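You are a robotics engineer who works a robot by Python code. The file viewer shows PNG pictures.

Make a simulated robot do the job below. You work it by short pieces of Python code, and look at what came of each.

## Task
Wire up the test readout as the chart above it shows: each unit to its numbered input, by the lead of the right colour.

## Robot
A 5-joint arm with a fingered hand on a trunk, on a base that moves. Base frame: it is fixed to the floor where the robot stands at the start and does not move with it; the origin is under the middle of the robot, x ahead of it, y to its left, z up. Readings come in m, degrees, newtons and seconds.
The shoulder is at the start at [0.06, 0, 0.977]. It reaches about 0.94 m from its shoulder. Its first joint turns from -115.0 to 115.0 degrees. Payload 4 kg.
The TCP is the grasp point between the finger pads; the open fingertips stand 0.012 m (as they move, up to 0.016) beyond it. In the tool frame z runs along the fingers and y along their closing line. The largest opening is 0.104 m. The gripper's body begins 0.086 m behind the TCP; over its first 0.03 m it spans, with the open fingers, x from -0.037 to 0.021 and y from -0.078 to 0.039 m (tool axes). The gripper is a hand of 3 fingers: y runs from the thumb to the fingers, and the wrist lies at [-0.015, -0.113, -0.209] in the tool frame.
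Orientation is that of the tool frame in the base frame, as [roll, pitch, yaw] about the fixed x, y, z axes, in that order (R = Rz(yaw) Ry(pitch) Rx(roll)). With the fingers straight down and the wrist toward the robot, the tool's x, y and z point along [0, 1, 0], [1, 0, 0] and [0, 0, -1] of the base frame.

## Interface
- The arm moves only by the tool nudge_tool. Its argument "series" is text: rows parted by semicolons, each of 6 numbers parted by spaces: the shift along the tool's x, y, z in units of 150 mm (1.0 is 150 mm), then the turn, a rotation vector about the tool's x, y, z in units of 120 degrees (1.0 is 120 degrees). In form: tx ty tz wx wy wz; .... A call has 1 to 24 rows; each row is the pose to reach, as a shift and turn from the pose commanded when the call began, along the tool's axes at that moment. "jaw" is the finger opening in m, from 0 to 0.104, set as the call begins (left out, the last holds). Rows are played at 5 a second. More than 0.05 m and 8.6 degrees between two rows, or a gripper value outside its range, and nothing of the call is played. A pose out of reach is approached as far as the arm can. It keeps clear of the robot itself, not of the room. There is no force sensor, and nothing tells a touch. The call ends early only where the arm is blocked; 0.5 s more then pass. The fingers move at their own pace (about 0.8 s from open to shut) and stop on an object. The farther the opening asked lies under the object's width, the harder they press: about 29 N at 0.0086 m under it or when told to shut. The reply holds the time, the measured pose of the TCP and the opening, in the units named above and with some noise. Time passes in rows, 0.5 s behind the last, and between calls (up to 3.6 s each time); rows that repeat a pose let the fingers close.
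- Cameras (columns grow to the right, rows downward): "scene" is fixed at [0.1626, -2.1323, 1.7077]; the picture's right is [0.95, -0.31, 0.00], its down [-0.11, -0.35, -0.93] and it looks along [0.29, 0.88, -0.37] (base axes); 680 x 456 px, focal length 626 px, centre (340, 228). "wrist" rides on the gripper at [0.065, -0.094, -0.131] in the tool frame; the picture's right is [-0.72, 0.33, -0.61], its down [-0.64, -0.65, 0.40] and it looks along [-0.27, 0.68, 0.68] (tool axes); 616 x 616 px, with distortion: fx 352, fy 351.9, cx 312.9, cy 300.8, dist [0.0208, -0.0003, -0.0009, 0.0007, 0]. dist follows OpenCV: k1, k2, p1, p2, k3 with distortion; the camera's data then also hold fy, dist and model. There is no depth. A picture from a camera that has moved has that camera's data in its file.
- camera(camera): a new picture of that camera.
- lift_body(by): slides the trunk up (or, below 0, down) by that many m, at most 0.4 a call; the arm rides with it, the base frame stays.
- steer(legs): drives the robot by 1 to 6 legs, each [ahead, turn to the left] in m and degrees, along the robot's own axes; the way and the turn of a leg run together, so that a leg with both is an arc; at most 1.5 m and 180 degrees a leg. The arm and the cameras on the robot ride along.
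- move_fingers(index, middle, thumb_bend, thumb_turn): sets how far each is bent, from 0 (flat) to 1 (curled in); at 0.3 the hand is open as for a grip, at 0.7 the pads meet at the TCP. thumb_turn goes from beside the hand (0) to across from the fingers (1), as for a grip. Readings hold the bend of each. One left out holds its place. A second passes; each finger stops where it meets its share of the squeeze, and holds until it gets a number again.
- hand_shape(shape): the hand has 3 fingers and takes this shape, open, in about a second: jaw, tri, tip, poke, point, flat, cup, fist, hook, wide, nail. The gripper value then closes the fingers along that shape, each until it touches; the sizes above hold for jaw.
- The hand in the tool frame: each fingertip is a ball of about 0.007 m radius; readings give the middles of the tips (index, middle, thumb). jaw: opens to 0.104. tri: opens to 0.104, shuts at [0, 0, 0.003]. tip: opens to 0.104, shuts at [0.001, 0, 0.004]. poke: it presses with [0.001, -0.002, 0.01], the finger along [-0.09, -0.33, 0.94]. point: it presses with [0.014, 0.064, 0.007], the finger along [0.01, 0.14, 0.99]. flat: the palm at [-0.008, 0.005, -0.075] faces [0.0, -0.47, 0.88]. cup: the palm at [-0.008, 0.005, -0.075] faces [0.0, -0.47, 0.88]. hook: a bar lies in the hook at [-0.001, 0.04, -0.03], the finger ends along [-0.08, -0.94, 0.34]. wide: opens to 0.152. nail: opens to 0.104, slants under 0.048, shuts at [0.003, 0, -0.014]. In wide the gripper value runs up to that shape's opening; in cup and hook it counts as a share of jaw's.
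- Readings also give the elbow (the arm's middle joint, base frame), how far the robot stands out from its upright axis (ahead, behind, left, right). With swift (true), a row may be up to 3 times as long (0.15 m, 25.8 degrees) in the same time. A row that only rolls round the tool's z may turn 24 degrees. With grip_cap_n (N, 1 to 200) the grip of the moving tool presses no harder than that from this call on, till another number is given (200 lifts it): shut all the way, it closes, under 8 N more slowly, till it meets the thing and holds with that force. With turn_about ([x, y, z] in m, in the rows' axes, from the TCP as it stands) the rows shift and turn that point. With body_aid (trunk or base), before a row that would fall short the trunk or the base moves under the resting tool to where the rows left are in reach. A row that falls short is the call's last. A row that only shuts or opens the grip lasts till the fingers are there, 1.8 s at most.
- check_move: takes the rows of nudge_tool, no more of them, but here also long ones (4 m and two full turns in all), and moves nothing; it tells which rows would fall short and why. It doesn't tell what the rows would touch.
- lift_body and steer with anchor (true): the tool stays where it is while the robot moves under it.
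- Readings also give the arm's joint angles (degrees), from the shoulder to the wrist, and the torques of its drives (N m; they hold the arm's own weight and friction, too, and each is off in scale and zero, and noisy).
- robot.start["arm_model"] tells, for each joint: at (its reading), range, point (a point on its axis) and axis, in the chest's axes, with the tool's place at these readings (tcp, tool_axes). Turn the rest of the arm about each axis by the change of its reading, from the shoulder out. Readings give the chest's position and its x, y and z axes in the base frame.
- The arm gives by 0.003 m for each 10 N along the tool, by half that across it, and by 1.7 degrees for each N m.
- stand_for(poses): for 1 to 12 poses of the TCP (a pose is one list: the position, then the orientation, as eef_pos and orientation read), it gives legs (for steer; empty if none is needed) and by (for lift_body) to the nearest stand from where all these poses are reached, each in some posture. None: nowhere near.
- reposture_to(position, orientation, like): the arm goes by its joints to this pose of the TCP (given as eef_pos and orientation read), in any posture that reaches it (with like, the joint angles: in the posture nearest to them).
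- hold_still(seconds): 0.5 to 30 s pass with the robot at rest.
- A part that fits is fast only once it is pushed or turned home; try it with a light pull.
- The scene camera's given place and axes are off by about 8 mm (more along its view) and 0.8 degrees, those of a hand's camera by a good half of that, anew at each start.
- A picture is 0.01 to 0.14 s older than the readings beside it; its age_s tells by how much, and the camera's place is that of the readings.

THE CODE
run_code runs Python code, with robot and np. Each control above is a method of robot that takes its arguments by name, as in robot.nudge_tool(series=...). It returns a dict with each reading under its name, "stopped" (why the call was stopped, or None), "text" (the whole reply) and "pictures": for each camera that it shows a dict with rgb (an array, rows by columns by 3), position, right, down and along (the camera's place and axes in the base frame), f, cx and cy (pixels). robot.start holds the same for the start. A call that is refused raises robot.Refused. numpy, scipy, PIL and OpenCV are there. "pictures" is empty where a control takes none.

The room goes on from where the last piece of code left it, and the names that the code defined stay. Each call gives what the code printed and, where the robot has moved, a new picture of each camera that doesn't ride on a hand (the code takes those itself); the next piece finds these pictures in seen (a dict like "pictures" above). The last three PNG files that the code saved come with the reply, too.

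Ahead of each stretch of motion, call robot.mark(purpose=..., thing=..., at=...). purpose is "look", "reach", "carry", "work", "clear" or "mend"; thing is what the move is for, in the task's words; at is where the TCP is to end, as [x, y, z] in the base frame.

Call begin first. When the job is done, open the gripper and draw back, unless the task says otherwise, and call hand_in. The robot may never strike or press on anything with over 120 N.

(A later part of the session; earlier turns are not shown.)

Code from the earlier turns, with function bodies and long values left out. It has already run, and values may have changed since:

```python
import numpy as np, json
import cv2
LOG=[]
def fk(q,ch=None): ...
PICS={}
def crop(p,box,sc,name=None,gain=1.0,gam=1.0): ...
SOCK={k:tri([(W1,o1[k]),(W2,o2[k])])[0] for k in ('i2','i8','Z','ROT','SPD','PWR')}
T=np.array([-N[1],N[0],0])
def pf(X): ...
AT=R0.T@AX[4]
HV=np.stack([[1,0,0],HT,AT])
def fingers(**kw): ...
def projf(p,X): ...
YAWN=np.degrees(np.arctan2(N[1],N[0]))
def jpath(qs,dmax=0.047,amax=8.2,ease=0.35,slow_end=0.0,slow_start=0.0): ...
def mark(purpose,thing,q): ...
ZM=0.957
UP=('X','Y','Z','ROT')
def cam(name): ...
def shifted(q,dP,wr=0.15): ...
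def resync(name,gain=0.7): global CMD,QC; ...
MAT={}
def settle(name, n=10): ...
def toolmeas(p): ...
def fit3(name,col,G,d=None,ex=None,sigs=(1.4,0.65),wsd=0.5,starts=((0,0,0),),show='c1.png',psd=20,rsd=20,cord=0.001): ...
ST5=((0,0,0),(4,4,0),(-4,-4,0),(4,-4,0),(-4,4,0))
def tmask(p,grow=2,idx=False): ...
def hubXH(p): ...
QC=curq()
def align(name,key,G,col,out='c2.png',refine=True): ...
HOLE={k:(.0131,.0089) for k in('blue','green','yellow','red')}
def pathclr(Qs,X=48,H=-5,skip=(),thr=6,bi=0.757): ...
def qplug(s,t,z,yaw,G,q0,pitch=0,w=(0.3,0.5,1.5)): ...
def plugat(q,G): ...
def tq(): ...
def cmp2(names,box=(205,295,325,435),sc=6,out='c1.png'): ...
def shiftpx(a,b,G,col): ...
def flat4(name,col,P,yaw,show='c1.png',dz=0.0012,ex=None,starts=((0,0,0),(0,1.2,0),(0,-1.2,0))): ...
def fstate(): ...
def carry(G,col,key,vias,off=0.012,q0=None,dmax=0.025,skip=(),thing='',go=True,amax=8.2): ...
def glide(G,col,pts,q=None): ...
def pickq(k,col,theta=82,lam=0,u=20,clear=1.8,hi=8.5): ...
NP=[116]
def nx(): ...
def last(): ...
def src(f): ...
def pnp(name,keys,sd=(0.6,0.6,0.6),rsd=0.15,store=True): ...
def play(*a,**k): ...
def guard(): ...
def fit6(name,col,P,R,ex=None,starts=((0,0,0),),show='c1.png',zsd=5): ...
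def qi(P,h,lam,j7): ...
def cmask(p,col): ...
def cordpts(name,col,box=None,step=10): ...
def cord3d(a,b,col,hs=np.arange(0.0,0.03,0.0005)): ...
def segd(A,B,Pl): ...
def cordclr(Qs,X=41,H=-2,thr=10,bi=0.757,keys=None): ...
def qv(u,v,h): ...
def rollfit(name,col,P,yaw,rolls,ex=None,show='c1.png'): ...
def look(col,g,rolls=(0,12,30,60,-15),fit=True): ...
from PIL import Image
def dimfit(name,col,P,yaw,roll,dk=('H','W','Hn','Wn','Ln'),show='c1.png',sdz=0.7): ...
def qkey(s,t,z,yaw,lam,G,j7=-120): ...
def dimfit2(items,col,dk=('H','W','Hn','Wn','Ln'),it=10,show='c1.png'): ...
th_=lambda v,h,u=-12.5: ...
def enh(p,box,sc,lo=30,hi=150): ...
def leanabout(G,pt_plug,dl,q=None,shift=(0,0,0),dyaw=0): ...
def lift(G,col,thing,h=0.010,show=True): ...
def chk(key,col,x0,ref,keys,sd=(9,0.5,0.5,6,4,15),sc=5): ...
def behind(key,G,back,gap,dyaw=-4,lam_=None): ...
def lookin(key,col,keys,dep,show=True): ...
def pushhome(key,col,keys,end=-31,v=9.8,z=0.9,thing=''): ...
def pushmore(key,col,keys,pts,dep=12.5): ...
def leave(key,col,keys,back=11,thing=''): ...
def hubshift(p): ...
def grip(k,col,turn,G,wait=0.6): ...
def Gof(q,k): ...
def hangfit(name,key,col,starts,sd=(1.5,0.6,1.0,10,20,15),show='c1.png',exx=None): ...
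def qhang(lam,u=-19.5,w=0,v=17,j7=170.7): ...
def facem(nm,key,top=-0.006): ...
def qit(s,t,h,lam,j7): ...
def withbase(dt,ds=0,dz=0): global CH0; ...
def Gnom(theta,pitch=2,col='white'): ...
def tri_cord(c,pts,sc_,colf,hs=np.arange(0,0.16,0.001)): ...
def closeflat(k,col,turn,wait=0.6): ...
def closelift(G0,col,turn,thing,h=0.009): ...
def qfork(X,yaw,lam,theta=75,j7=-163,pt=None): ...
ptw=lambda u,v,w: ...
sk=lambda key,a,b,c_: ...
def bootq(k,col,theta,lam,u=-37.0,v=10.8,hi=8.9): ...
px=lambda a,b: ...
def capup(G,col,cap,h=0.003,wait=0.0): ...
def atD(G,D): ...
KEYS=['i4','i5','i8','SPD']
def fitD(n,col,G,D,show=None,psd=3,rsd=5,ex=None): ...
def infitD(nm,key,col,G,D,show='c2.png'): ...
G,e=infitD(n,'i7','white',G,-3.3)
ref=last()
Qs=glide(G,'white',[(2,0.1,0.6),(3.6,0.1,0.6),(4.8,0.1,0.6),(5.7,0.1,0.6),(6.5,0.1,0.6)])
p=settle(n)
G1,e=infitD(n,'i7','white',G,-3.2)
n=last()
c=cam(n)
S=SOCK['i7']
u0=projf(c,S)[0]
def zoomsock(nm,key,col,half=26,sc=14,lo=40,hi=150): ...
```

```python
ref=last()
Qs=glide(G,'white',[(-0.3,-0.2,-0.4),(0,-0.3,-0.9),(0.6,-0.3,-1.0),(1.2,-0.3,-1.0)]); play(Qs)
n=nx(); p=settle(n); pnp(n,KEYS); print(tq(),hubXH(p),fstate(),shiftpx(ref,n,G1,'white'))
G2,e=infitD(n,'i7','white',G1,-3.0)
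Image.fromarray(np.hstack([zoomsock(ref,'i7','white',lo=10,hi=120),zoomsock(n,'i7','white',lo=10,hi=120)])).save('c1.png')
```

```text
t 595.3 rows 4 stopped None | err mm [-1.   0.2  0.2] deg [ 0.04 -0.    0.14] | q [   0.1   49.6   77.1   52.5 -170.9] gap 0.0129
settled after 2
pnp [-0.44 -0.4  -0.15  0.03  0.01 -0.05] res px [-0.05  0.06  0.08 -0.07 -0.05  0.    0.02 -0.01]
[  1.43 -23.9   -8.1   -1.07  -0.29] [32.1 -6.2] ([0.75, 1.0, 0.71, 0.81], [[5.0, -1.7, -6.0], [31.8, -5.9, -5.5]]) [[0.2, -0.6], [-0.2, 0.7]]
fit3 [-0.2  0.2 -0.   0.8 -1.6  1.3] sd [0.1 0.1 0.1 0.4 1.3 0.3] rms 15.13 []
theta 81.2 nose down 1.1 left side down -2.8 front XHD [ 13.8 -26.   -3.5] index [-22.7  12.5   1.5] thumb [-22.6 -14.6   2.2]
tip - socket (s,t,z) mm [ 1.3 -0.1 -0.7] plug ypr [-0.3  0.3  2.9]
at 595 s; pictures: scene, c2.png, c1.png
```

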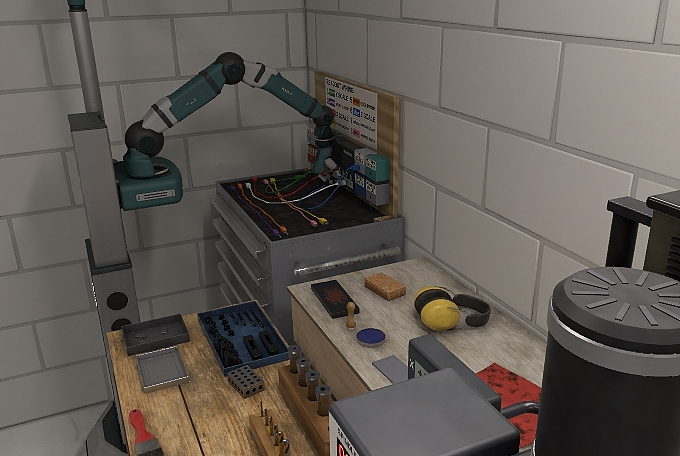

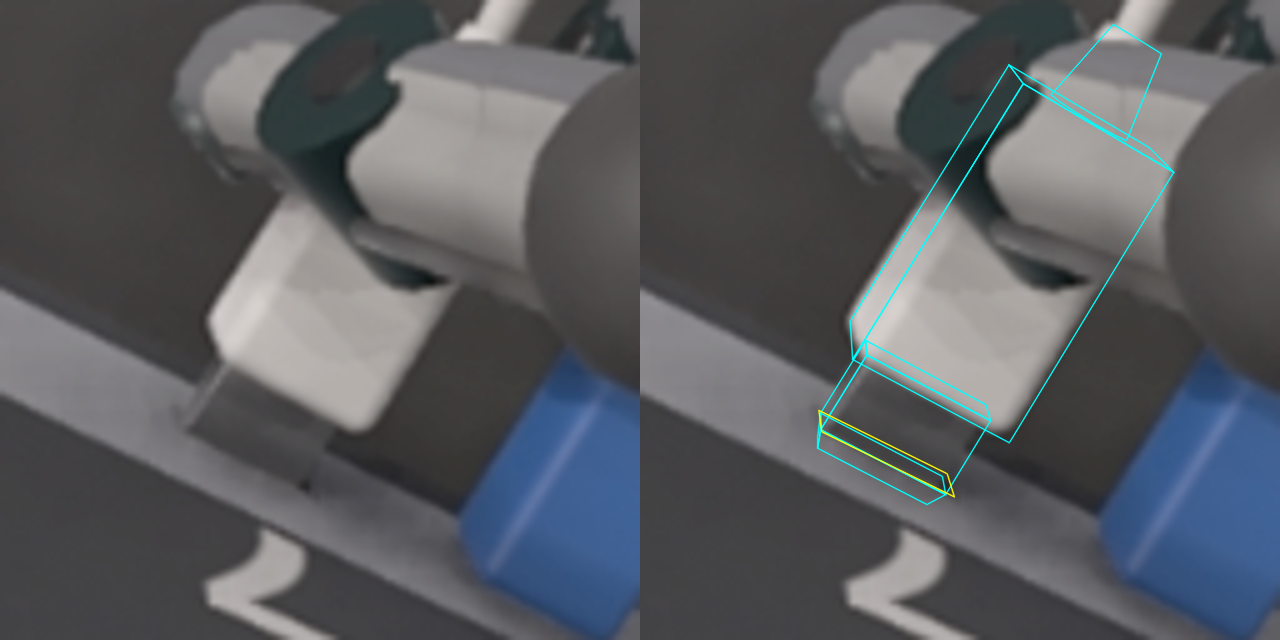

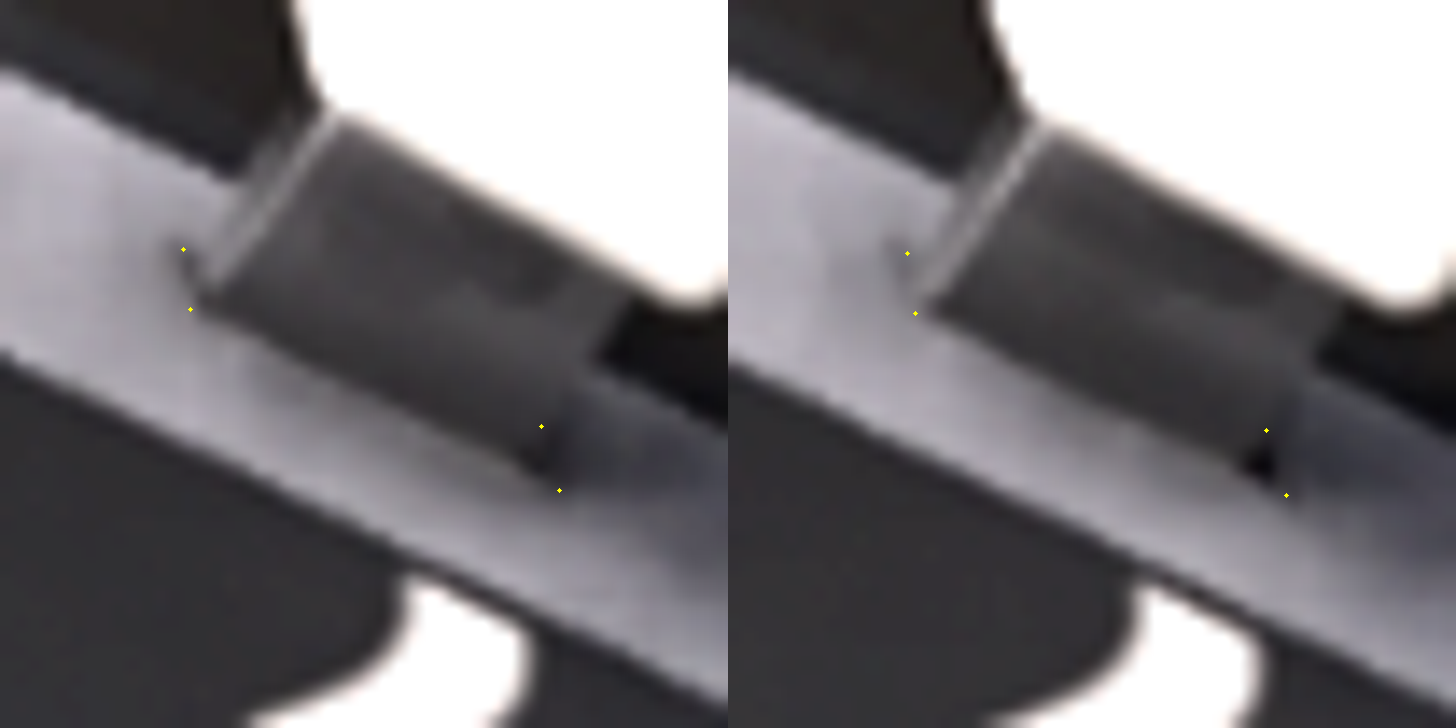

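```python
ref=last()
Qs=glide(G,'white',[(0,0.2,0.1),(0.4,0.3,0.4),(0.9,0.3,-0.2),(1.4,0.2,0.5),(1.9,0.3,-0.2),(2.4,0.3,0.3)]); play(Qs,cap=22)
n=nx(); p=settle(n); pnp(n,KEYS); print(tq(),'axial %.1f'%((abs(tq()[3])-0.28)/0.235),hubXH(p),fstate(),shiftpx(ref,n,G2,'white'))
G3,e=infitD(n,'i7','white',G2,-3.3)
Image.fromarray(np.hstack([zoomsock(ref,'i7','white',lo=10,hi=120),zoomsock(n,'i7','white',lo=10,hi=120)])).save('c1.png')
```

```text
t 596.6 rows 6 stopped None | err mm [-3.  -0.1  0.6] deg [ 0.04 -0.   -0.06] | q [   0.1   49.7   76.7   52.8 -170.7] gap 0.0129
pnp [ 0.41 -1.2   0.01  0.03  0.01 -0.05] res px [-0.05  0.03  0.07 -0.02 -0.1  -0.02  0.02  0.  ]
[ -0.16 -23.67  -8.84  -1.4   -0.42] axial 4.8 [ 30.7 -11.6] ([0.75, 1.0, 0.69, 0.84], [[5.0, -1.4, -3.3], [29.7, -12.6, -7.9]]) [[-0.5, -1.3], [-0.7, 0.6]]
fit3 [-0.7 -0.5 -0.  -9.3  0.   3.5] sd [0.1 0.1 0.1 1.  1.4 0.3] rms 17.27 []
theta 77.7 nose down 1.0 left side down 6.3 front XHD [ 13.3 -25.2  -3.3] index [-21.5  13.2   1.1] thumb [-15.9 -13.7   2.8]
tip - socket (s,t,z) mm [1.4 0.8 0.3] plug ypr [ 3.   0.1 -6.3]
at 597 s; pictures: scene, c2.png, c1.png
```

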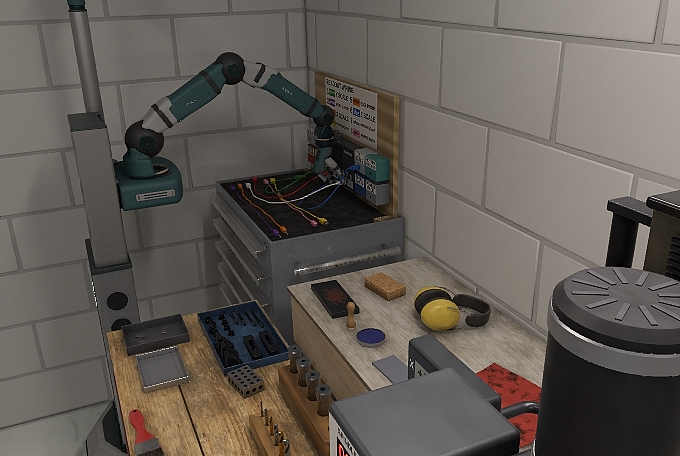

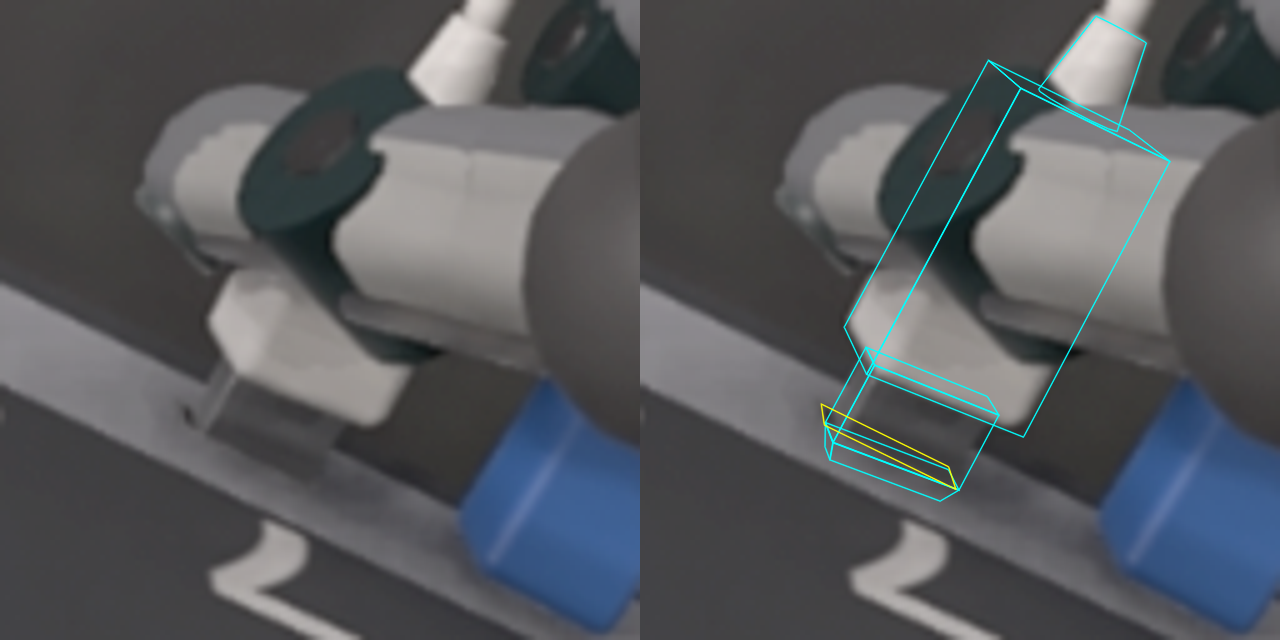

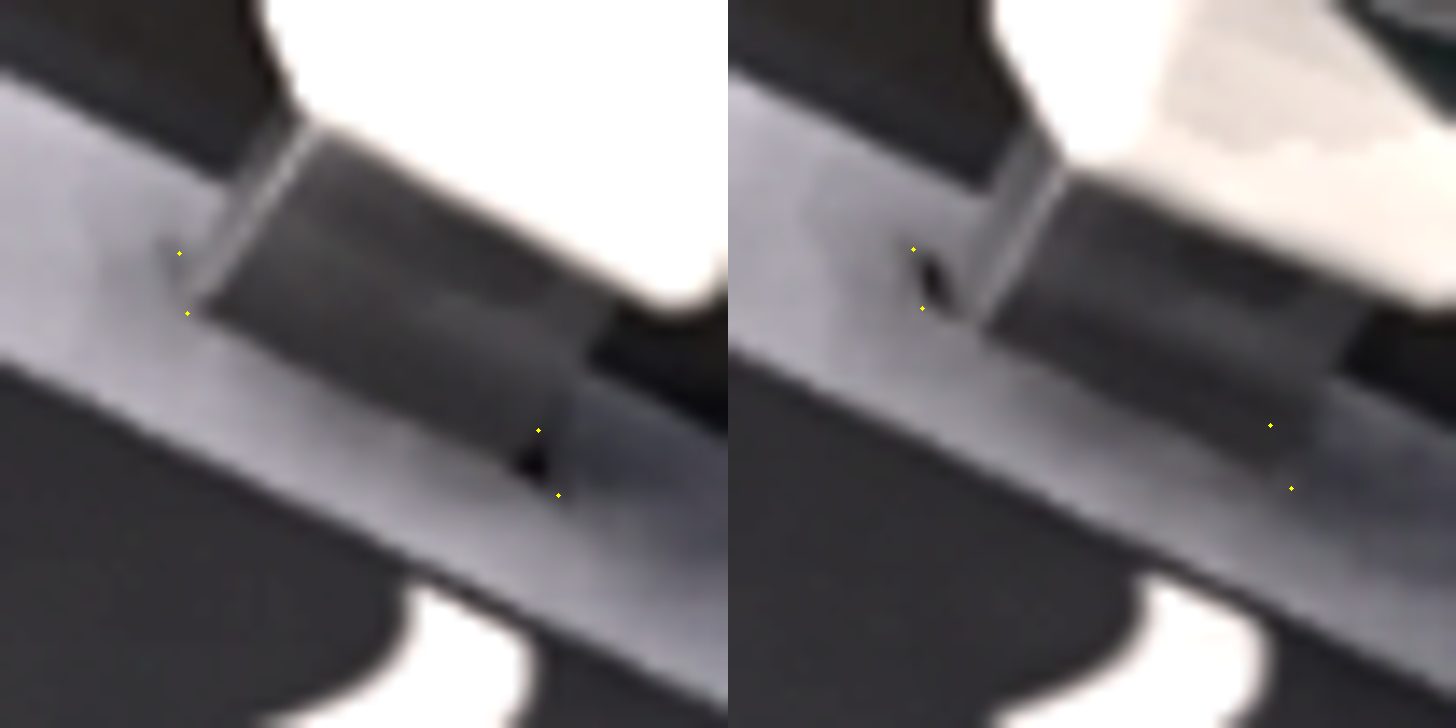

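```python
rows=[]
for nm,p_ in PICS.items():
    if not(nm[0]=='w' and nm[1:].isdigit()) or 'st' not in p_: continue
    st=p_['st']; P_,R_=p_['tp'] if 'tp' in p_ else toolmeas(p_)
    for key in ('i6','Z','i1','i3'):
        d=pf(P_)-pf(SOCK[key])
        if -0.06<d[0]<0 and abs(d[1])<0.03 and abs(d[2])<0.015:
            tqs=np.array(st['joint torques']); ft=np.array(st['fingertips'])@HV.T*1000
            rows.append((int(nm[1:]),key,round(st['time_s'],1),(d*1000).round(1).tolist(),'J6 %.2f J7 %.2f'%(tqs[5],tqs[6]),ft[0].round(0).tolist(),ft[2].round(0).tolist(),round(np.degrees(np.arccos(-(R_@AT)[2])),1)))
for r_ in rows:
    if r_[0]<230: print(*r_)
```

```text
Traceback (most recent call last):
  File "code469", line 8, in <module>
    tqs=np.array(st['joint torques']); ft=np.array(st['fingertips'])@HV.T*1000
                 ~~^^^^^^^^^^^^^^^^^
KeyError: 'joint torques'
at 597 s; pictures: none, as the robot has not moved
```

```python
print(PICS[last()]['st'].keys()); print(LOG[-1].keys(),len(LOG))
```

```text
dict_keys(['eef_pos', 'orientation', 'joint angles', 'chest position', 'chest axes', 'finger_gap', 'fingertips'])
dict_keys(['stopped', 'text', 'time_s', 'eef_pos', 'orientation', 'finger_gap', 'shape', 'bend', 'fingertips', 'joint angles', 'joint torques', 'elbow', "joints allow a turn about the tool's z of", 'trunk travel left (down, up)', 'robot x, y, heading', 'stands out', 'chest position', 'chest axes']) 402
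at 597 s; pictures: none, as the robot has not moved
```

```python
print(LOG[-1]['text'][:1500])
for i,l in enumerate(LOG):
    if 'eef_pos' not in l or 'joint torques' not in l: continue
    P_=np.array(l['eef_pos']); q=np.array(l['joint angles']); 
    for key in ('i6','Z','i1','i3'):
        d=pf(P_)-pf(SOCK[key])
        if -0.06<d[0]<0 and abs(d[1])<0.028 and abs(d[2])<0.015 and l['time_s']<430:
            tqs=np.array(l['joint torques']); ft=np.array(l['fingertips'])@HV.T*1000
            print(i,key,round(l['time_s'],1),(d*1000).round(0).tolist(),'J6 %.2f J7 %.2f'%(tqs[5],tqs[6]),ft[0].round(0).tolist(),ft[2].round(0).tolist(),l['bend'])
```

```text
1.0, 0.75, 0.72]
80 i6 128.5 [-40.0, 16.0, -1.0] J6 -0.18 J7 -0.24 [5.0, -1.0, -6.0] [44.0, 3.0, -7.0] [0.75, 1.0, 0.75, 0.72]
81 i6 129.3 [-40.0, 16.0, -1.0] J6 -0.27 J7 -0.20 [5.0, -1.0, -6.0] [32.0, 1.0, -6.0] [0.75, 1.0, 0.73, 0.83]
82 i6 130.6 [-41.0, 15.0, -1.0] J6 -0.32 J7 -0.28 [5.0, -1.0, -6.0] [30.0, -13.0, -10.0] [0.75, 1.0, 0.62, 0.82]
83 i6 131.7 [-34.0, 16.0, -2.0] J6 -1.53 J7 -0.42 [5.0, -0.0, -3.0] [28.0, -19.0, -13.0] [0.74, 1.0, 0.6, 0.85]
84 i6 132.6 [-34.0, 16.0, -0.0] J6 -2.79 J7 -0.47 [7.0, -1.0, -4.0] [26.0, -24.0, -16.0] [0.75, 1.0, 0.56, 0.85]
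85 i6 133.8 [-57.0, 18.0, 8.0] J6 -0.21 J7 -0.20 [4.0, -2.0, -6.0] [20.0, -25.0, -15.0] [0.75, 1.0, 0.56, 0.9]
92 Z 151.9 [-48.0, 15.0, -2.0] J6 -0.51 J7 -0.15 [4.0, -1.0, -9.0] [31.0, -5.0, -6.0] [0.76, 1.0, 0.73, 0.85]
93 Z 153.0 [-37.0, 13.0, -3.0] J6 -0.49 J7 -0.19 [4.0, -1.0, -9.0] [31.0, -5.0, -6.0] [0.76, 1.0, 0.73, 0.85]
94 Z 154.2 [-30.0, 14.0, -3.0] J6 -0.78 J7 -0.25 [4.0, -1.0, -9.0] [31.0, -3.0, -5.0] [0.76, 1.0, 0.73, 0.85]
95 Z 155.2 [-29.0, 13.0, -4.0] J6 -1.14 J7 -0.26 [4.0, -1.0, -9.0] [31.0, -3.0, -5.0] [0.76, 1.0, 0.73, 0.85]
96 Z 155.9 [-28.0, 15.0, -3.0] J6 -1.29 J7 -0.38 [4.0, -1.0, -9.0] [31.0, -2.0, -5.0] [0.76, 1.0, 0.74, 0.85]
97 Z 157.0 [-28.0, 16.0, -3.0] J6 -1.43 J7 -0.33 [4.0, -1.0, -9.0] [31.0, -1.0, -5.0] [0.76, 1.0, 0.74, 0.86]
98 Z 158.0 [-25.0, 16.0, -5.0] J6 -0.41 J7 -0.19 [4.0, -0.0, -2.0] [37.0, -0.0, -7.0] [0.74, 1.0, 0.72, 0.79]
106 Z 170.1 [-49.0, 19.0, -4.0] J6 -0.32 J7 -0.24 [4.0, -2.0, -8.0] [36.0, -0.0, -5.0] [0.76, 1.0, 0.74, 0.81]
118 Z 184.4 [-46.0, 18.0, -5.0] J6 -0.36 J7 -0.17 [3.0, -2.0, -7.0] [33.0, -3.0, -7.0] [0.76, 1.0, 0.73, 0.83]
119 Z 186.1 [-32.0, 16.0, -3.0] J6 -0.52 J7 -0.19 [3.0, -2.0, -7.0] [33.0, -3.0, -7.0] [0.76, 1.0, 0.73, 0.83]
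120 Z 187.1 [-30.0, 16.0, -3.0] J6 -0.94 J7 -0.31 [3.0, -2.0, -7.0] [32.0, -1.0, -6.0] [0.76, 1.0, 0.75, 0.84]
121 Z 188.4 [-28.0, 15.0, -4.0] J6 -0.73 J7 -0.43 [5.0, -1.0, -5.0] [32.0, -3.0, -4.0] [0.75, 1.0, 0.72, 0.84]
122 Z 189.7 [-24.0, 16.0, -4.0] J6 -2.00 J7 -0.54 [4.0, -1.0, -4.0] [30.0, 1.0, -2.0] [0.75, 1.0, 0.75, 0.86]
123 Z 191.0 [-21.0, 15.0, -3.0] J6 -3.44 J7 -0.55 [6.0, -1.0, -4.0] [32.0, -2.0, -4.0] [0.75, 1.0, 0.77, 0.85]
124 Z 192.1 [-20.0, 16.0, 0.0] J6 -1.75 J7 -0.76 [5.0, -0.0, -4.0] [33.0, 1.0, -3.0] [0.75, 1.0, 0.79, 0.85]
125 Z 192.8 [-19.0, 16.0, -2.0] J6 -0.31 J7 -0.54 [3.0, -1.0, -3.0] [30.0, 0.0, -2.0] [0.75, 1.0, 0.77, 0.87]
126 Z 194.0 [-16.0, 18.0, -2.0] J6 -0.33 J7 -0.23 [4.0, -0.0, -4.0] [62.0, -2.0, -16.0] [0.75, 1.0, 0.69, 0.57]
127 Z 196.5 [-37.0, 15.0, -3.0] J6 -2.69 J7 -0.45 [5.0, -2.0, -8.0] [42.0, -6.0, -8.0] [0.76, 1.0, 0.74, 0.74]
128 Z 197.7 [-34.0, 14.0, -3.0] J6 -2.69 J7 -0.48 [5.0, -1.0, -3.0] [42.0, -6.0, -8.0] [0.74, 1.0, 0.74, 0.75]
129 Z 198.8 [-50.0, 20.0, 5.0] J6 -0.26 J7 -0.21 [6.0, -1.0, -6.0] [42.0, -6.0, -8.0] [0.75, 1.0, 0.74, 0.75]
147 i1 228.1 [-43.0, 20.0, -4.0] J6 -0.35 J7 -0.20 [5.0, -0.0, -3.0] [34.0, 0.0, -6.0] [0.74, 1.0, 0.72, 0.8]
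148 i1 229.1 [-35.0, 19.0, -2.0] J6 -0.32 J7 -0.25 [5.0, -0.0, -3.0] [34.0, 0.0, -6.0] [0.74, 1.0, 0.72, 0.8]
149 i1 230.3 [-28.0, 21.0, -1.0] J6 -0.74 J7 -0.24 [5.0, -0.0, -3.0] [35.0, 1.0, -5.0] [0.74, 1.0, 0.73, 0.8]
150 i1 231.3 [-30.0, 21.0, -1.0] J6 -0.97 J7 -0.38 [4.0, 1.0, -1.0] [29.0, 1.0, -4.0] [0.73, 1.0, 0.73, 0.87]
151 i1 232.3 [-28.0, 19.0, -1.0] J6 -1.55 J7 -0.50 [4.0, 1.0, -1.0] [29.0, 1.0, -4.0] [0.73, 1.0, 0.8, 0.87]
154 i1 236.9 [-43.0, 15.0, -3.0] J6 -0.26 J7 -0.25 [5.0, -2.0, -9.0] [32.0, 0.0, -5.0] [0.76, 1.0, 0.73, 0.86]
155 i1 238.4 [-33.0, 17.0, -1.0] J6 -0.19 J7 -0.20 [5.0, -2.0, -9.0] [32.0, 0.0, -5.0] [0.76, 1.0, 0.73, 0.86]
156 i1 239.6 [-27.0, 17.0, -2.0] J6 -0.65 J7 -0.29 [5.0, -1.0, -5.0] [32.0, 3.0, -4.0] [0.75, 1.0, 0.75, 0.86]
157 i1 241.2 [-23.0, 20.0, 1.0] J6 -0.91 J7 -0.28 [6.0, 3.0, 3.0] [33.0, 3.0, -4.0] [0.72, 1.0, 0.78, 0.81]
158 i1 242.0 [-21.0, 20.0, 2.0] J6 -1.71 J7 -0.45 [7.0, 3.0, 5.0] [33.0, 5.0, -4.0] [0.71, 1.0, 0.78, 0.81]
159 i1 243.0 [-17.0, 19.0, 2.0] J6 -0.91 J7 -0.45 [5.0, 2.0, 5.0] [28.0, 3.0, -3.0] [0.71, 1.0, 0.76, 0.84]
160 i1 243.9 [-17.0, 18.0, 6.0] J6 -0.62 J7 -0.41 [6.0, 3.0, 3.0] [27.0, 1.0, -3.0] [0.72, 1.0, 0.75, 0.87]
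161 i1 245.0 [-16.0, 18.0, 7.0] J6 -0.23 J7 -0.20 [6.0, -1.0, -1.0] [29.0, 1.0, -2.0] [0.74, 1.0, 0.75, 0.82]
222 i1 350.4 [-39.0, 17.0, -2.0] J6 -0.35 J7 -0.24 [5.0, -1.0, -6.0] [32.0, -6.0, -6.0] [0.75, 1.0, 0.68, 0.81]
223 i1 351.6 [-28.0, 19.0, -5.0] J6 -0.21 J7 -0.18 [5.0, -1.0, -6.0] [32.0, -6.0, -6.0] [0.75, 1.0, 0.68, 0.81]
224 i1 352.3 [-26.0, 18.0, -3.0] J6 -0.84 J7 -0.23 [6.0, 0.0, -4.0] [32.0, -5.0, -6.0] [0.75, 1.0, 0.67, 0.81]
225 i1 353.0 [-26.0, 19.0, -2.0] J6 -0.96 J7 -0.28 [6.0, 0.0, -4.0] [32.0, -4.0, -7.0] [0.75, 1.0, 0.68, 0.81]
226 i1 354.0 [-26.0, 21.0, -1.0] J6 -1.70 J7 -0.38 [7.0, -3.0, -5.0] [33.0, -8.0, -8.0] [0.75, 1.0, 0.68, 0.84]
227 i1 355.1 [-24.0, 18.0, -2.0] J6 -0.70 J7 -0.31 [6.0, 2.0, -3.0] [31.0, -4.0, -5.0] [0.74, 1.0, 0.73, 0.82]
228 i1 356.7 [-22.0, 18.0, -1.0] J6 -1.16 J7 -0.36 [4.0, -1.0, -5.0] [31.0, -3.0, -6.0] [0.75, 1.0, 0.71, 0.83]
229 i1 357.4 [-20.0, 17.0, -1.0] J6 -1.23 J7 -0.37 [4.0, -1.0, -5.0] [31.0, -3.0, -6.0] [0.75, 1.0, 0.71, 0.83]
230 i1 358.8 [-11.0, 17.0, 1.0] J6 -1.50 J7 -0.44 [4.0, -1.0, -5.0] [31.0, -3.0, -5.0] [0.75, 1.0, 0.72, 0.83]
231 i1 360.1 [-8.0, 17.0, -0.0] J6 -0.27 J7 -0.14 [5.0, 1.0, -6.0] [49.0, -1.0, -11.0] [0.75, 1.0, 0.72, 0.68]
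232 i1 362.8 [-27.0, 15.0, -5.0] J6 -0.68 J7 -0.19 [4.0, -2.0, -4.0] [42.0, -5.0, -8.0] [0.75, 1.0, 0.74, 0.75]
233 i1 364.5 [-46.0, 15.0, -6.0] J6 -0.52 J7 -0.22 [4.0, -1.0, -6.0] [42.0, -5.0, -8.0] [0.75, 1.0, 0.74, 0.75]
234 i1 365.5 [-46.0, 15.0, -6.0] J6 -0.48 J7 -0.21 [4.0, -1.0, -6.0] [23.0, -7.0, -3.0] [0.75, 1.0, 0.71, 0.86]
235 i1 367.3 [-34.0, 15.0, -5.0] J6 -3.09 J7 -0.52 [5.0, -2.0, -7.0] [25.0, -3.0, -3.0] [0.76, 1.0, 0.73, 0.85]
236 i1 368.3 [-41.0, 15.0, -4.0] J6 -0.34 J7 -0.24 [5.0, -2.0, -5.0] [25.0, -8.0, -5.0] [0.75, 1.0, 0.71, 0.85]
237 i1 369.3 [-41.0, 15.0, -4.0] J6 -0.41 J7 -0.19 [5.0, -2.0, -5.0] [39.0, -6.0, -7.0] [0.75, 1.0, 0.72, 0.74]
243 i3 380.8 [-41.0, 20.0, -4.0] J6 -0.33 J7 -0.26 [6.0, -0.0, -6.0] [33.0, -3.0, -6.0] [0.75, 1.0, 0.75, 0.82]
244 i3 382.5 [-28.0, 19.0, -3.0] J6 -0.67 J7 -0.24 [5.0, -0.0, -6.0] [34.0, -2.0, -5.0] [0.75, 1.0, 0.75, 0.82]
245 i3 383.4 [-28.0, 19.0, -3.0] J6 -0.63 J7 -0.21 [5.0, -1.0, -3.0] [32.0, -2.0, -4.0] [0.74, 1.0, 0.74, 0.84]
246 i3 384.4 [-28.0, 19.0, -3.0] J6 -0.66 J7 -0.25 [6.0, 0.0, -5.0] [33.0, -2.0, -5.0] [0.75, 1.0, 0.74, 0.86]
247 i3 385.8 [-24.0, 18.0, 0.0] J6 -1.32 J7 -0.36 [6.0, -0.0, -5.0] [32.0, 0.0, -5.0] [0.74, 1.0, 0.77, 0.87]
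248 i3 386.6 [-25.0, 19.0, -1.0] J6 -1.45 J7 -0.44 [6.0, -0.0, -5.0] [32.0, 0.0, -5.0] [0.75, 1.0, 0.77, 0.87]
249 i3 387.6 [-22.0, 19.0, 2.0] J6 -1.95 J7 -0.45 [6.0, -0.0, -5.0] [32.0, 0.0, -5.0] [0.74, 1.0, 0.77, 0.87]
250 i3 389.3 [-19.0, 19.0, 1.0] J6 -2.36 J7 -0.49 [6.0, -0.0, -5.0] [32.0, 0.0, -5.0] [0.74, 1.0, 0.77, 0.87]
251 i3 390.9 [-14.0, 18.0, 2.0] J6 -3.39 J7 -0.68 [6.0, -0.0, -3.0] [31.0, 2.0, -2.0] [0.74, 1.0, 0.78, 0.87]
252 i3 391.6 [-15.0, 17.0, 0.0] J6 -1.48 J7 -0.36 [6.0, -1.0, -5.0] [31.0, 1.0, -5.0] [0.75, 1.0, 0.77, 0.87]
253 i3 392.9 [-14.0, 19.0, -1.0] J6 -0.21 J7 -0.17 [6.0, 0.0, -1.0] [55.0, -13.0, -19.0] [0.73, 1.0, 0.38, 0.64]
254 i3 394.0 [-46.0, 13.0, -3.0] J6 -0.46 J7 -0.22 [6.0, -1.0, -5.0] [54.0, -13.0, -19.0] [0.75, 1.0, 0.39, 0.66]
255 i3 395.0 [-46.0, 13.0, -3.0] J6 -0.41 J7 -0.20 [6.0, -1.0, -5.0] [25.0, -7.0, -4.0] [0.75, 1.0, 0.71, 0.86]
256 i3 397.5 [-38.0, 15.0, -4.0] J6 -3.13 J7 -0.55 [5.0, -1.0, -3.0] [29.0, 0.0, -3.0] [0.74, 1.0, 0.73, 0.82]
257 i3 398.6 [-32.0, 14.0, -1.0] J6 -2.80 J7 -0.60 [4.0, 0.0, -4.0] [27.0, -10.0, -5.0] [0.75, 1.0, 0.69, 0.84]
258 i3 399.6 [-41.0, 16.0, -3.0] J6 -0.35 J7 -0.20 [4.0, -2.0, -7.0] [25.0, -5.0, -4.0] [0.75, 1.0, 0.72, 0.86]
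259 i3 400.6 [-41.0, 16.0, -3.0] J6 -0.40 J7 -0.19 [6.0, -1.0, -5.0] [39.0, -7.0, -7.0] [0.75, 1.0, 0.73, 0.74]
at 597 s; pictures: none, as the robot has not moved
```

```python
ref=last()
play(glide(G,'white',[(-0.4,-0.2,-0.1),(-0.8,-0.3,-0.2)]),cap=9); print(tq(),fstate())
fingers(thumb_bend=0.738,thumb_turn=0.80)
n=nx(); p=settle(n); pnp(n,KEYS); print(tq(),'axial %.1f'%((abs(tq()[3])-0.28)/0.235),hubXH(p),fstate(),shiftpx(ref,n,G3,'white'))
G4,e=infitD(n,'i7','white',G3,-3.3)
Image.fromarray(np.hstack([zoomsock(ref,'i7','white',lo=10,hi=120),zoomsock(n,'i7','white',lo=10,hi=120)])).save('c1.png')
```

```text
t 597.4 rows 2 stopped None | err mm [0.1 0.4 0.2] deg [ 0.04 -0.15  0.14] | q [   0.1   50.    76.2   52.9 -170.9] gap 0.0139
[  1.39 -23.04  -7.16  -0.31  -0.21] ([0.76, 1.0, 0.7, 0.79], [[3.6, -1.2, -7.7], [33.1, -7.8, -4.0]])
bend [0.73, 1.0, 0.68, 0.83] stopped None gap 0.0116 
 tips tool [[5.8, 1.2, -1.6], [-10.5, -6.7, -56.9], [30.7, -7.4, -1.1]] 
 XHD [[5.8, 1.9, -0.6], [-10.5, 28.9, -49.5], [30.7, -5.2, -5.3]]
settled after 10
pnp [ 0.2  -0.67 -0.09  0.09  0.01  0.03] res px [-0.06  0.01  0.14 -0.   -0.15 -0.05  0.04  0.03]
[  1.13 -22.5   -7.23  -0.21  -0.25] axial -0.3 [30.2 -5.5] ([0.73, 1.0, 0.68, 0.83], [[5.8, 1.9, -0.6], [30.7, -5.2, -5.3]]) [[-5.8, -1.1], [-0.8, -0.5]]
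fit3 [-6.7 -0.9 -0.  -4.4 -0.2 -0.4] sd [0.1 0.1 0.1 0.7 1.  0.4] rms 15.18 []
theta 78.0 nose down 0.7 left side down 10.7 front XHD [ 15.7 -18.9  -3.6] index [-18.2  14.4  -0.6] thumb [-16.5 -11.9  -0.7]
tip - socket (s,t,z) mm [-2.6 -0.1 -0.7] plug ypr [  2.9  -0.2 -10.7]
at 599 s; pictures: scene, c2.png, c1.png
```

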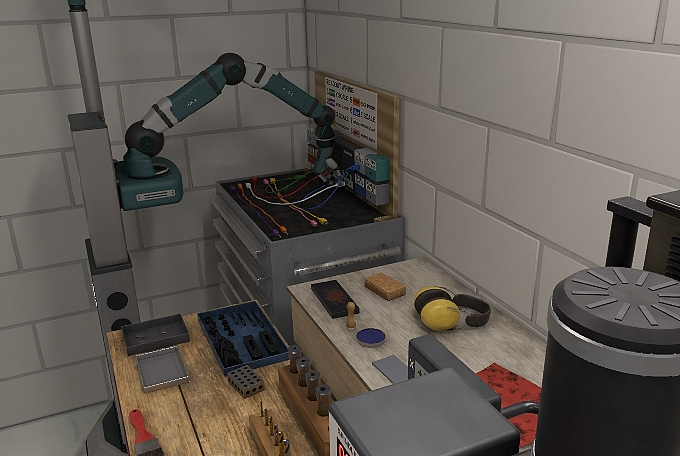

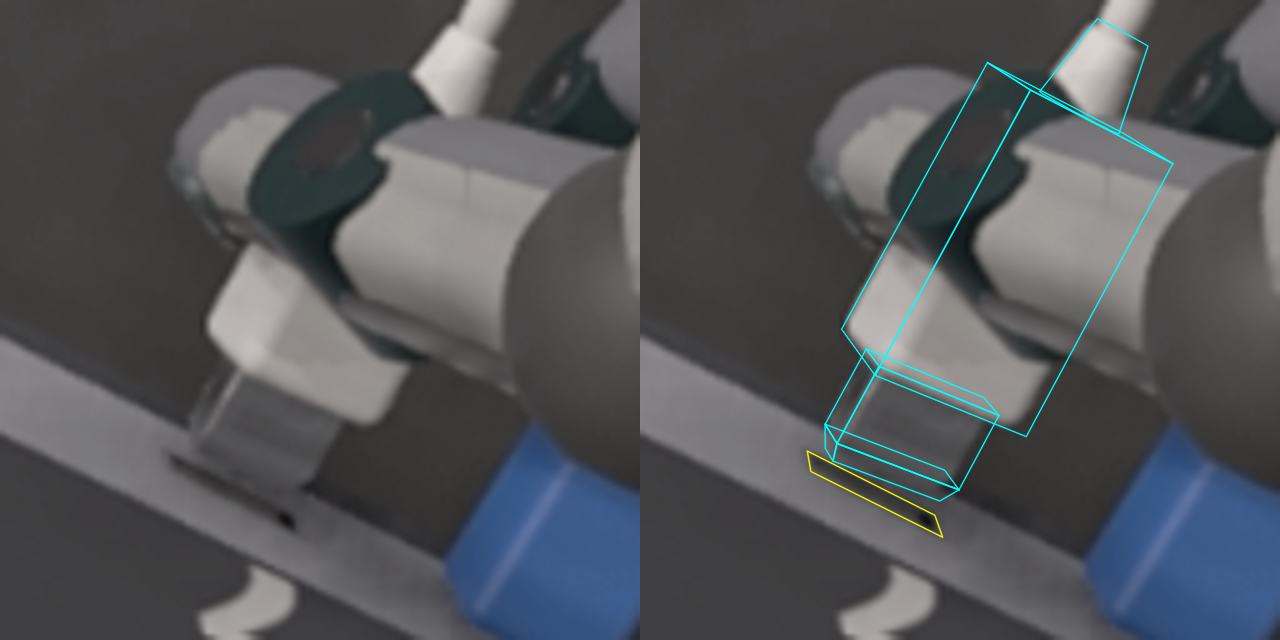

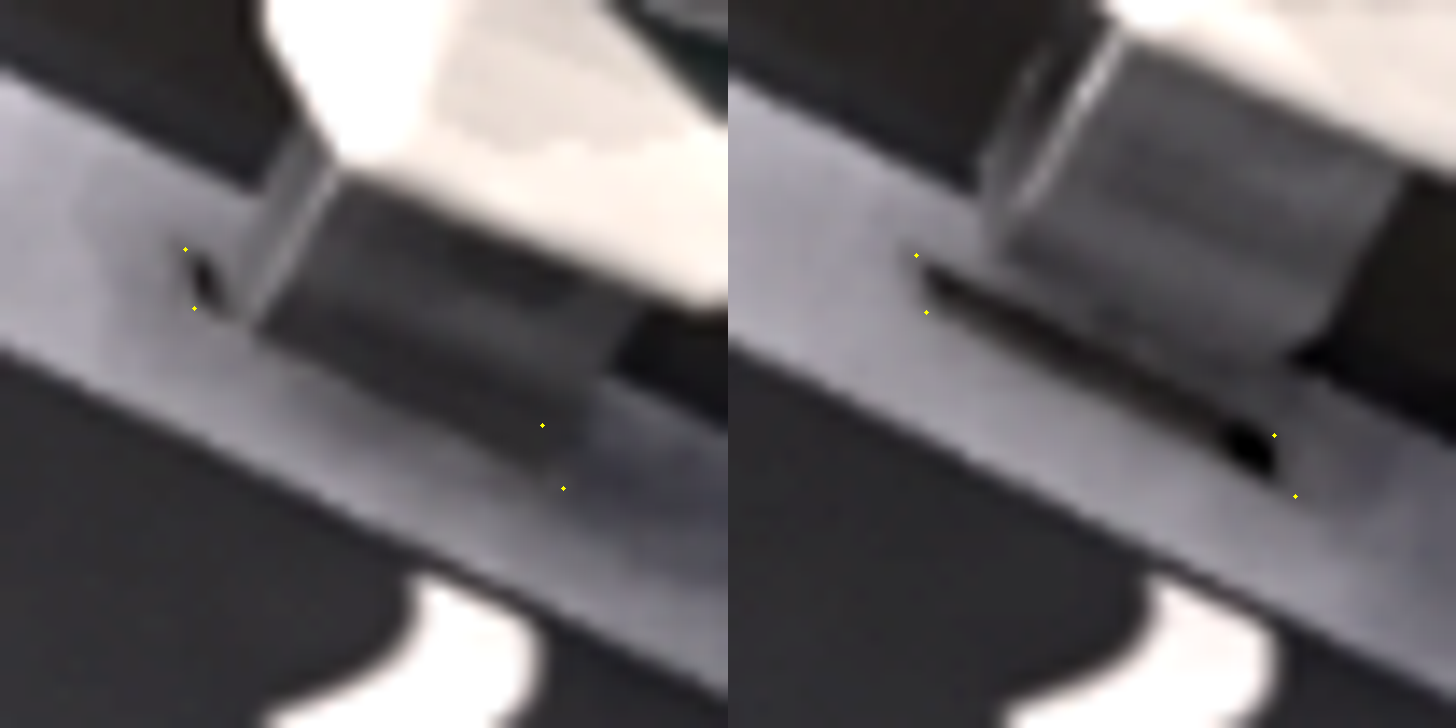

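```python
for i in list(range(112,119))+list(range(216,223))+list(range(238,245)):
    l=LOG[i]; tqs=np.array(l['joint torques']); ft=np.array(l['fingertips'])@HV.T*1000
    print(i,round(l['time_s'],1),pf(np.array(l['eef_pos'])).round(3),'J6 %.2f'%(tqs[5]),ft[0].round(1).tolist(),ft[2].round(1).tolist(),l['bend'],l['text'][:60].replace('\n',' '))
print(LOG[-1]['text'])
```

```text
112 177.0 [-0.058 -0.406  0.978] J6 -0.29 [5.1, -1.3, -5.4] [24.1, -10.0, -3.9] [0.75, 1.0, 0.69, 0.87] time_s: 177.0 eef_pos: [0.7834, -0.3234, 0.9775] orientation
113 178.1 [-0.058 -0.406  0.978] J6 -0.29 [5.1, -1.3, -5.4] [42.3, -6.4, -8.1] [0.75, 1.0, 0.7, 0.72] time_s: 178.1 eef_pos: [0.7836, -0.3234, 0.9775] orientation
114 179.4 [-0.058 -0.404  0.964] J6 -0.32 [5.1, -1.3, -5.4] [42.3, -5.7, -8.3] [0.75, 1.0, 0.75, 0.74] time_s: 179.4 eef_pos: [0.7825, -0.3213, 0.9645] orientation
115 180.5 [-0.057 -0.403  0.962] J6 -0.25 [5.4, -1.8, -8.5] [32.9, -8.0, -7.4] [0.76, 1.0, 0.67, 0.81] time_s: 180.5 eef_pos: [0.7842, -0.32, 0.9621] orientation: 
116 181.1 [-0.057 -0.403  0.962] J6 -0.29 [3.1, -1.7, -7.0] [32.8, -3.4, -6.3] [0.76, 1.0, 0.71, 0.83] time_s: 181.1 eef_pos: [0.7842, -0.32, 0.9624] orientation: 
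117 182.1 [-0.058 -0.404  0.972] J6 -0.26 [3.1, -1.7, -7.0] [32.9, -2.6, -6.6] [0.76, 1.0, 0.73, 0.83] time_s: 182.1 eef_pos: [0.7829, -0.3212, 0.9722] orientation
118 184.4 [-0.046 -0.302  1.105] J6 -0.36 [3.1, -1.7, -7.0] [32.9, -2.6, -6.6] [0.76, 1.0, 0.73, 0.83] time_s: 184.4 eef_pos: [0.7835, -0.219, 1.105] orientation: 
216 342.2 [-0.124 -0.089  0.974] J6 -0.32 [3.6, -2.0, -5.5] [41.1, -4.8, -8.5] [0.75, 1.0, 0.72, 0.76] time_s: 342.2 eef_pos: [0.6831, -0.0154, 0.9742] orientation
217 343.5 [-0.124 -0.089  0.974] J6 -0.31 [5.6, -2.0, -7.5] [34.1, -6.9, -7.3] [0.76, 1.0, 0.7, 0.78] time_s: 343.5 eef_pos: [0.6834, -0.0152, 0.9736] orientation
218 345.4 [-0.126 -0.084  0.964] J6 -0.28 [6.0, -1.3, -5.2] [35.1, -7.2, -6.3] [0.75, 1.0, 0.71, 0.77] time_s: 345.4 eef_pos: [0.6803, -0.0108, 0.9643] orientation
219 346.7 [-0.127 -0.084  0.964] J6 -0.29 [4.5, -1.1, -5.8] [32.6, -11.0, -6.5] [0.75, 1.0, 0.69, 0.82] time_s: 346.7 eef_pos: [0.68, -0.0108, 0.9645] orientation: 
220 347.3 [-0.127 -0.084  0.964] J6 -0.20 [4.7, -1.0, -5.9] [31.6, -7.3, -7.1] [0.75, 1.0, 0.68, 0.81] time_s: 347.3 eef_pos: [0.6802, -0.0107, 0.9643] orientation
221 348.3 [-0.125 -0.084  0.973] J6 -0.22 [4.7, -1.0, -5.9] [32.3, -5.8, -6.4] [0.75, 1.0, 0.68, 0.81] time_s: 348.3 eef_pos: [0.6814, -0.0105, 0.9734] orientation
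222 350.4 [-0.039 -0.018  1.028] J6 -0.35 [4.7, -1.0, -5.9] [32.3, -5.8, -6.4] [0.75, 1.0, 0.68, 0.81] time_s: 350.4 eef_pos: [0.7604, 0.0646, 1.028] orientation: 
238 372.8 [-0.202 -0.355  0.98 ] J6 -0.15 [5.1, -2.2, -4.8] [39.3, -6.9, -8.3] [0.75, 1.0, 0.74, 0.75] time_s: 372.8 eef_pos: [0.635, -0.2882, 0.9802] orientation:
239 373.8 [-0.201 -0.354  0.963] J6 -0.29 [5.1, -2.2, -4.8] [39.3, -6.9, -8.3] [0.75, 1.0, 0.74, 0.75] time_s: 373.8 eef_pos: [0.6349, -0.2866, 0.9627] orientation
240 375.1 [-0.202 -0.353  0.963] J6 -0.26 [4.6, -0.5, -5.4] [32.8, -5.5, -6.2] [0.75, 1.0, 0.68, 0.82] time_s: 375.1 eef_pos: [0.6347, -0.2863, 0.9628] orientation
241 375.7 [-0.202 -0.353  0.963] J6 -0.18 [5.7, -0.1, -5.6] [32.2, -4.0, -5.6] [0.75, 1.0, 0.72, 0.81] time_s: 375.7 eef_pos: [0.6348, -0.2864, 0.9627] orientation
242 376.7 [-0.202 -0.355  0.972] J6 -0.19 [5.7, -0.1, -5.6] [32.6, -2.8, -5.7] [0.75, 1.0, 0.74, 0.82] time_s: 376.7 eef_pos: [0.6345, -0.288, 0.9725] orientation:
243 380.8 [-0.041 -0.077  1.026] J6 -0.33 [5.7, -0.1, -5.6] [32.6, -2.8, -5.7] [0.75, 1.0, 0.75, 0.82] time_s: 380.8 eef_pos: [0.7642, 0.0057, 1.0262] orientation:
244 382.5 [-0.028 -0.078  1.027] J6 -0.67 [5.0, -0.3, -6.0] [33.6, -2.4, -5.2] [0.75, 1.0, 0.75, 0.82] time_s: 382.5 eef_pos: [0.7777, 0.0063, 1.0273] orientation:
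time_s: 598.3
eef_pos: [0.7912, -0.1179, 1.0256]
orientation: [-142.0, 0.2, -92.9]
finger_gap: 0.0116
shape: fingers
bend: [0.73, 1.0, 0.68, 0.83]
fingertips: [[0.0058, 0.0012, -0.0016], [-0.0105, -0.0067, -0.0569], [0.0307, -0.0074, -0.0011]]
joint angles: [0.1, 50.0, 0.0, 76.3, 0.0, 52.9, -170.9]
joint torques: [1.13, -22.5, -1.35, -7.23, -0.14, -0.21, -0.25]
elbow: [0.4465, -0.1335, 1.4409]
trunk travel left (down, up): [-0.764, 0.226]
robot x, y, heading: [0.1056, -0.1726, 6.3]
stands out: [0.699, 0.286, 0.326, 0.326]
chest position: [0.106, -0.1711, 1.2508]
chest axes: [[0.9939, 0.1106, -0.0001], [-0.1106, 0.9939, -0.0002], [0.0001, 0.0002, 1.0]]
at 599 s; pictures: none, as the robot has not moved
```

```python
resync(last()); G=G4
qs=[QC]
for v in [(-.022,-.226,1.029,2),(-.030,-.248,1.018,2),(-.036,-.252,.985,2),(-.038,-.250,ZM+0.0072+0.0042,2)]:
    q,e=qplug(*v,G,qs[-1]); qs.append(q); print(v,q.round(1),e)
Qs=jpath(qs,dmax=0.014,slow_start=0.006,slow_end=0.004); print(len(Qs),pathclr(Qs,33,-5,skip=('whiteR',),thr=6),cordclr(Qs,33,-5,thr=5))
mark('mend','white lead, right plug',Qs[-1]); play(Qs); print(tq(),fstate())
play([shifted(QC,[0,0,-0.0004])],cap=200,quiet=True); fingers(index=0.757,thumb_bend=0.715,thumb_turn=0.675)
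n=nx(); p=settle(n); P_,R_=fk(QC); G0,m=flat4(n,'white',P_+R_@G[0],YAWN+2,show='c1.png'); MAT['whiteR']=m; print(hubXH(p),tq()); crop(p,(150,230,400,480),3,'c2.png',gam=0.65)
```

```text
(-0.022, -0.226, 1.029, 2) [   0.5   48.7   78.8   51.9 -170.3] [-10.8   0.2  -0. ]
(-0.03, -0.248, 1.018, 2) [   2.5   49.4   79.4   51.8 -170.8] [-10.7   1.5  -1.4]
(-0.036, -0.252, 0.985, 2) [   2.9   52.2   80.4   48.4 -170.8] [-10.7   1.8  -1.8]
(-0.038, -0.25, np.float64(0.9712856788517513), 2) [   2.7   53.3   80.9   46.6 -170.8] [-10.7   1.6  -1.6]
9 [(3.6, 'th1', 'mat', 8), (4.1, 'idx1', 'in i6', 0), (5.8, 'idx2', 'boot i6', 0)] []
t 600.8 rows 9 stopped None | err mm [-0.6 -0.9  1.2] deg [0.02 0.12 0.21] | q [   2.8   53.1   80.9   46.9 -171.1] gap 0.0113
[  1.15 -22.07  -6.29  -0.17  -0.21] ([0.74, 1.0, 0.74, 0.83], [[4.4, 0.5, -1.9], [31.6, -3.8, -4.6]])
bend [0.75, 1.0, 0.77, 0.76] stopped None gap 0.0204 
 tips tool [[4.9, -4.6, -3.9], [-10.5, -6.7, -56.9], [40.6, -8.0, -3.5]] 
 XHD [[4.9, -1.3, -5.9], [-10.5, 28.9, -49.5], [40.6, -4.3, -7.6]]
settled after 5
flat [-0.0354 -0.2519] yaw -1.2 moved [ 2.6 -2. ] -3.2 rms 12.8
theta 79.6 nose down -0.9 left side down 0.0 front XHD [ 17.4 -21.4  -0.3] index [-17.4  15.9   5.8] thumb [-20.9 -19.8   7.6]
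[40.6 -3.8] [  1.12 -22.83  -6.61  -0.25  -0.18]
at 603 s; pictures: scene, c1.png, c2.png
```

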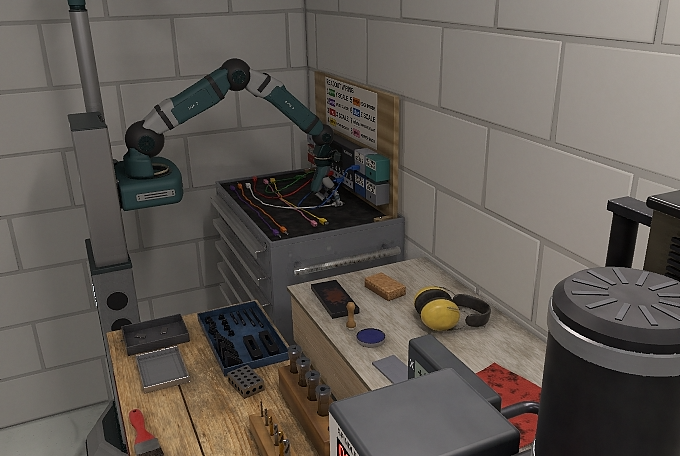

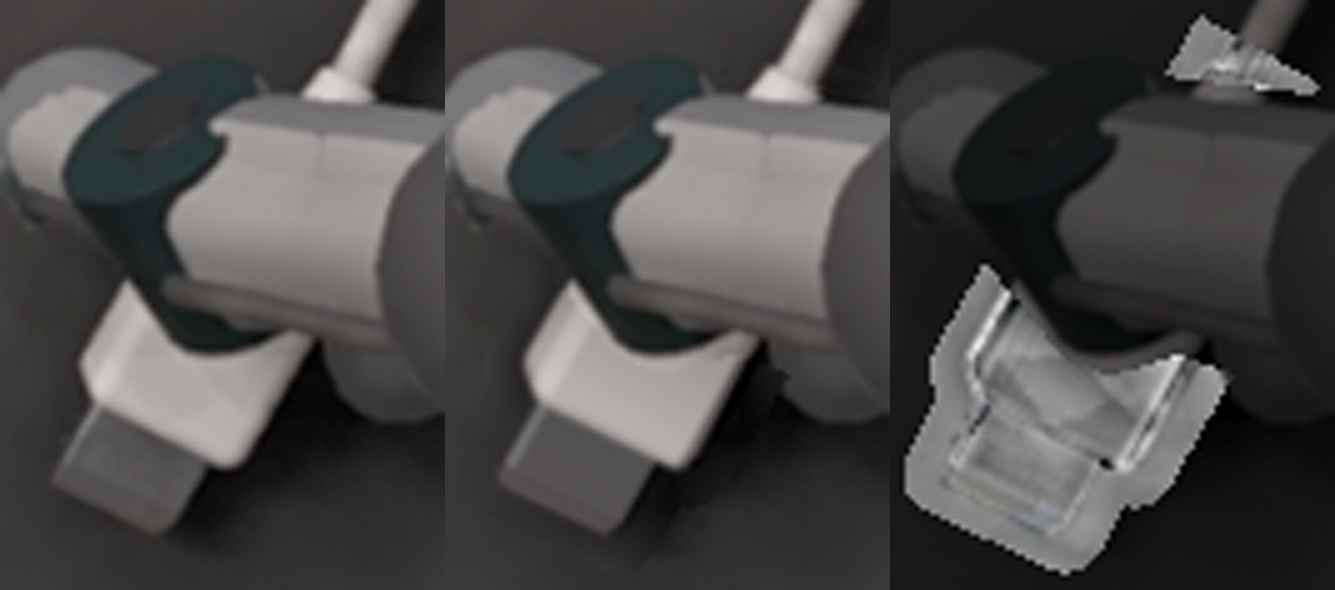

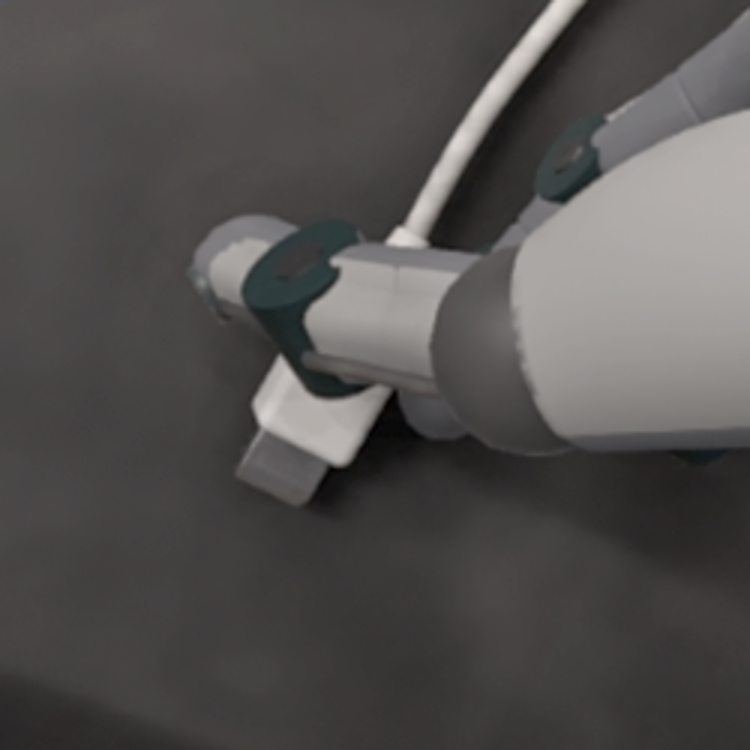

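```python
resync(last())
qg=pickq('whiteR','white',79.5,1.0,21.0,1.8,8.9); print(qg.round(1))
play(jpath([QC,qg],dmax=0.003),cap=12); print(tq(),fstate()); n=nx(); p=settle(n); G0,MAT['whiteR']=flat4(n,'white',*MAT['whiteR'],show='c1.png'); print(hubXH(p))
```

```text
[   2.7   52.5   83.7   42.8 -171.4]
t 603.8 rows 3 stopped None | err mm [-0.3 -1.4  1.3] deg [ 0.03  0.15 -0.02] | q [   2.8   52.3   83.8   43.  -171.5] gap 0.02
[  1.35 -23.08  -5.99  -0.34  -0.26] ([0.75, 1.0, 0.74, 0.76], [[5.6, -0.2, -5.8], [39.6, -5.5, -8.0]])
settled after 2
flat [-0.0358 -0.2519] yaw -1.2 moved [-0.4 -0. ] -0.0 rms 12.2
theta 80.1 nose down 0.9 left side down 0.0 front XHD [ 17.6 -24.8  -2.1] index [-22.2  16.    3.3] thumb [-22.9 -18.4   5.6]
[40.1 -5.1]
at 604 s; pictures: scene, c1.png
```

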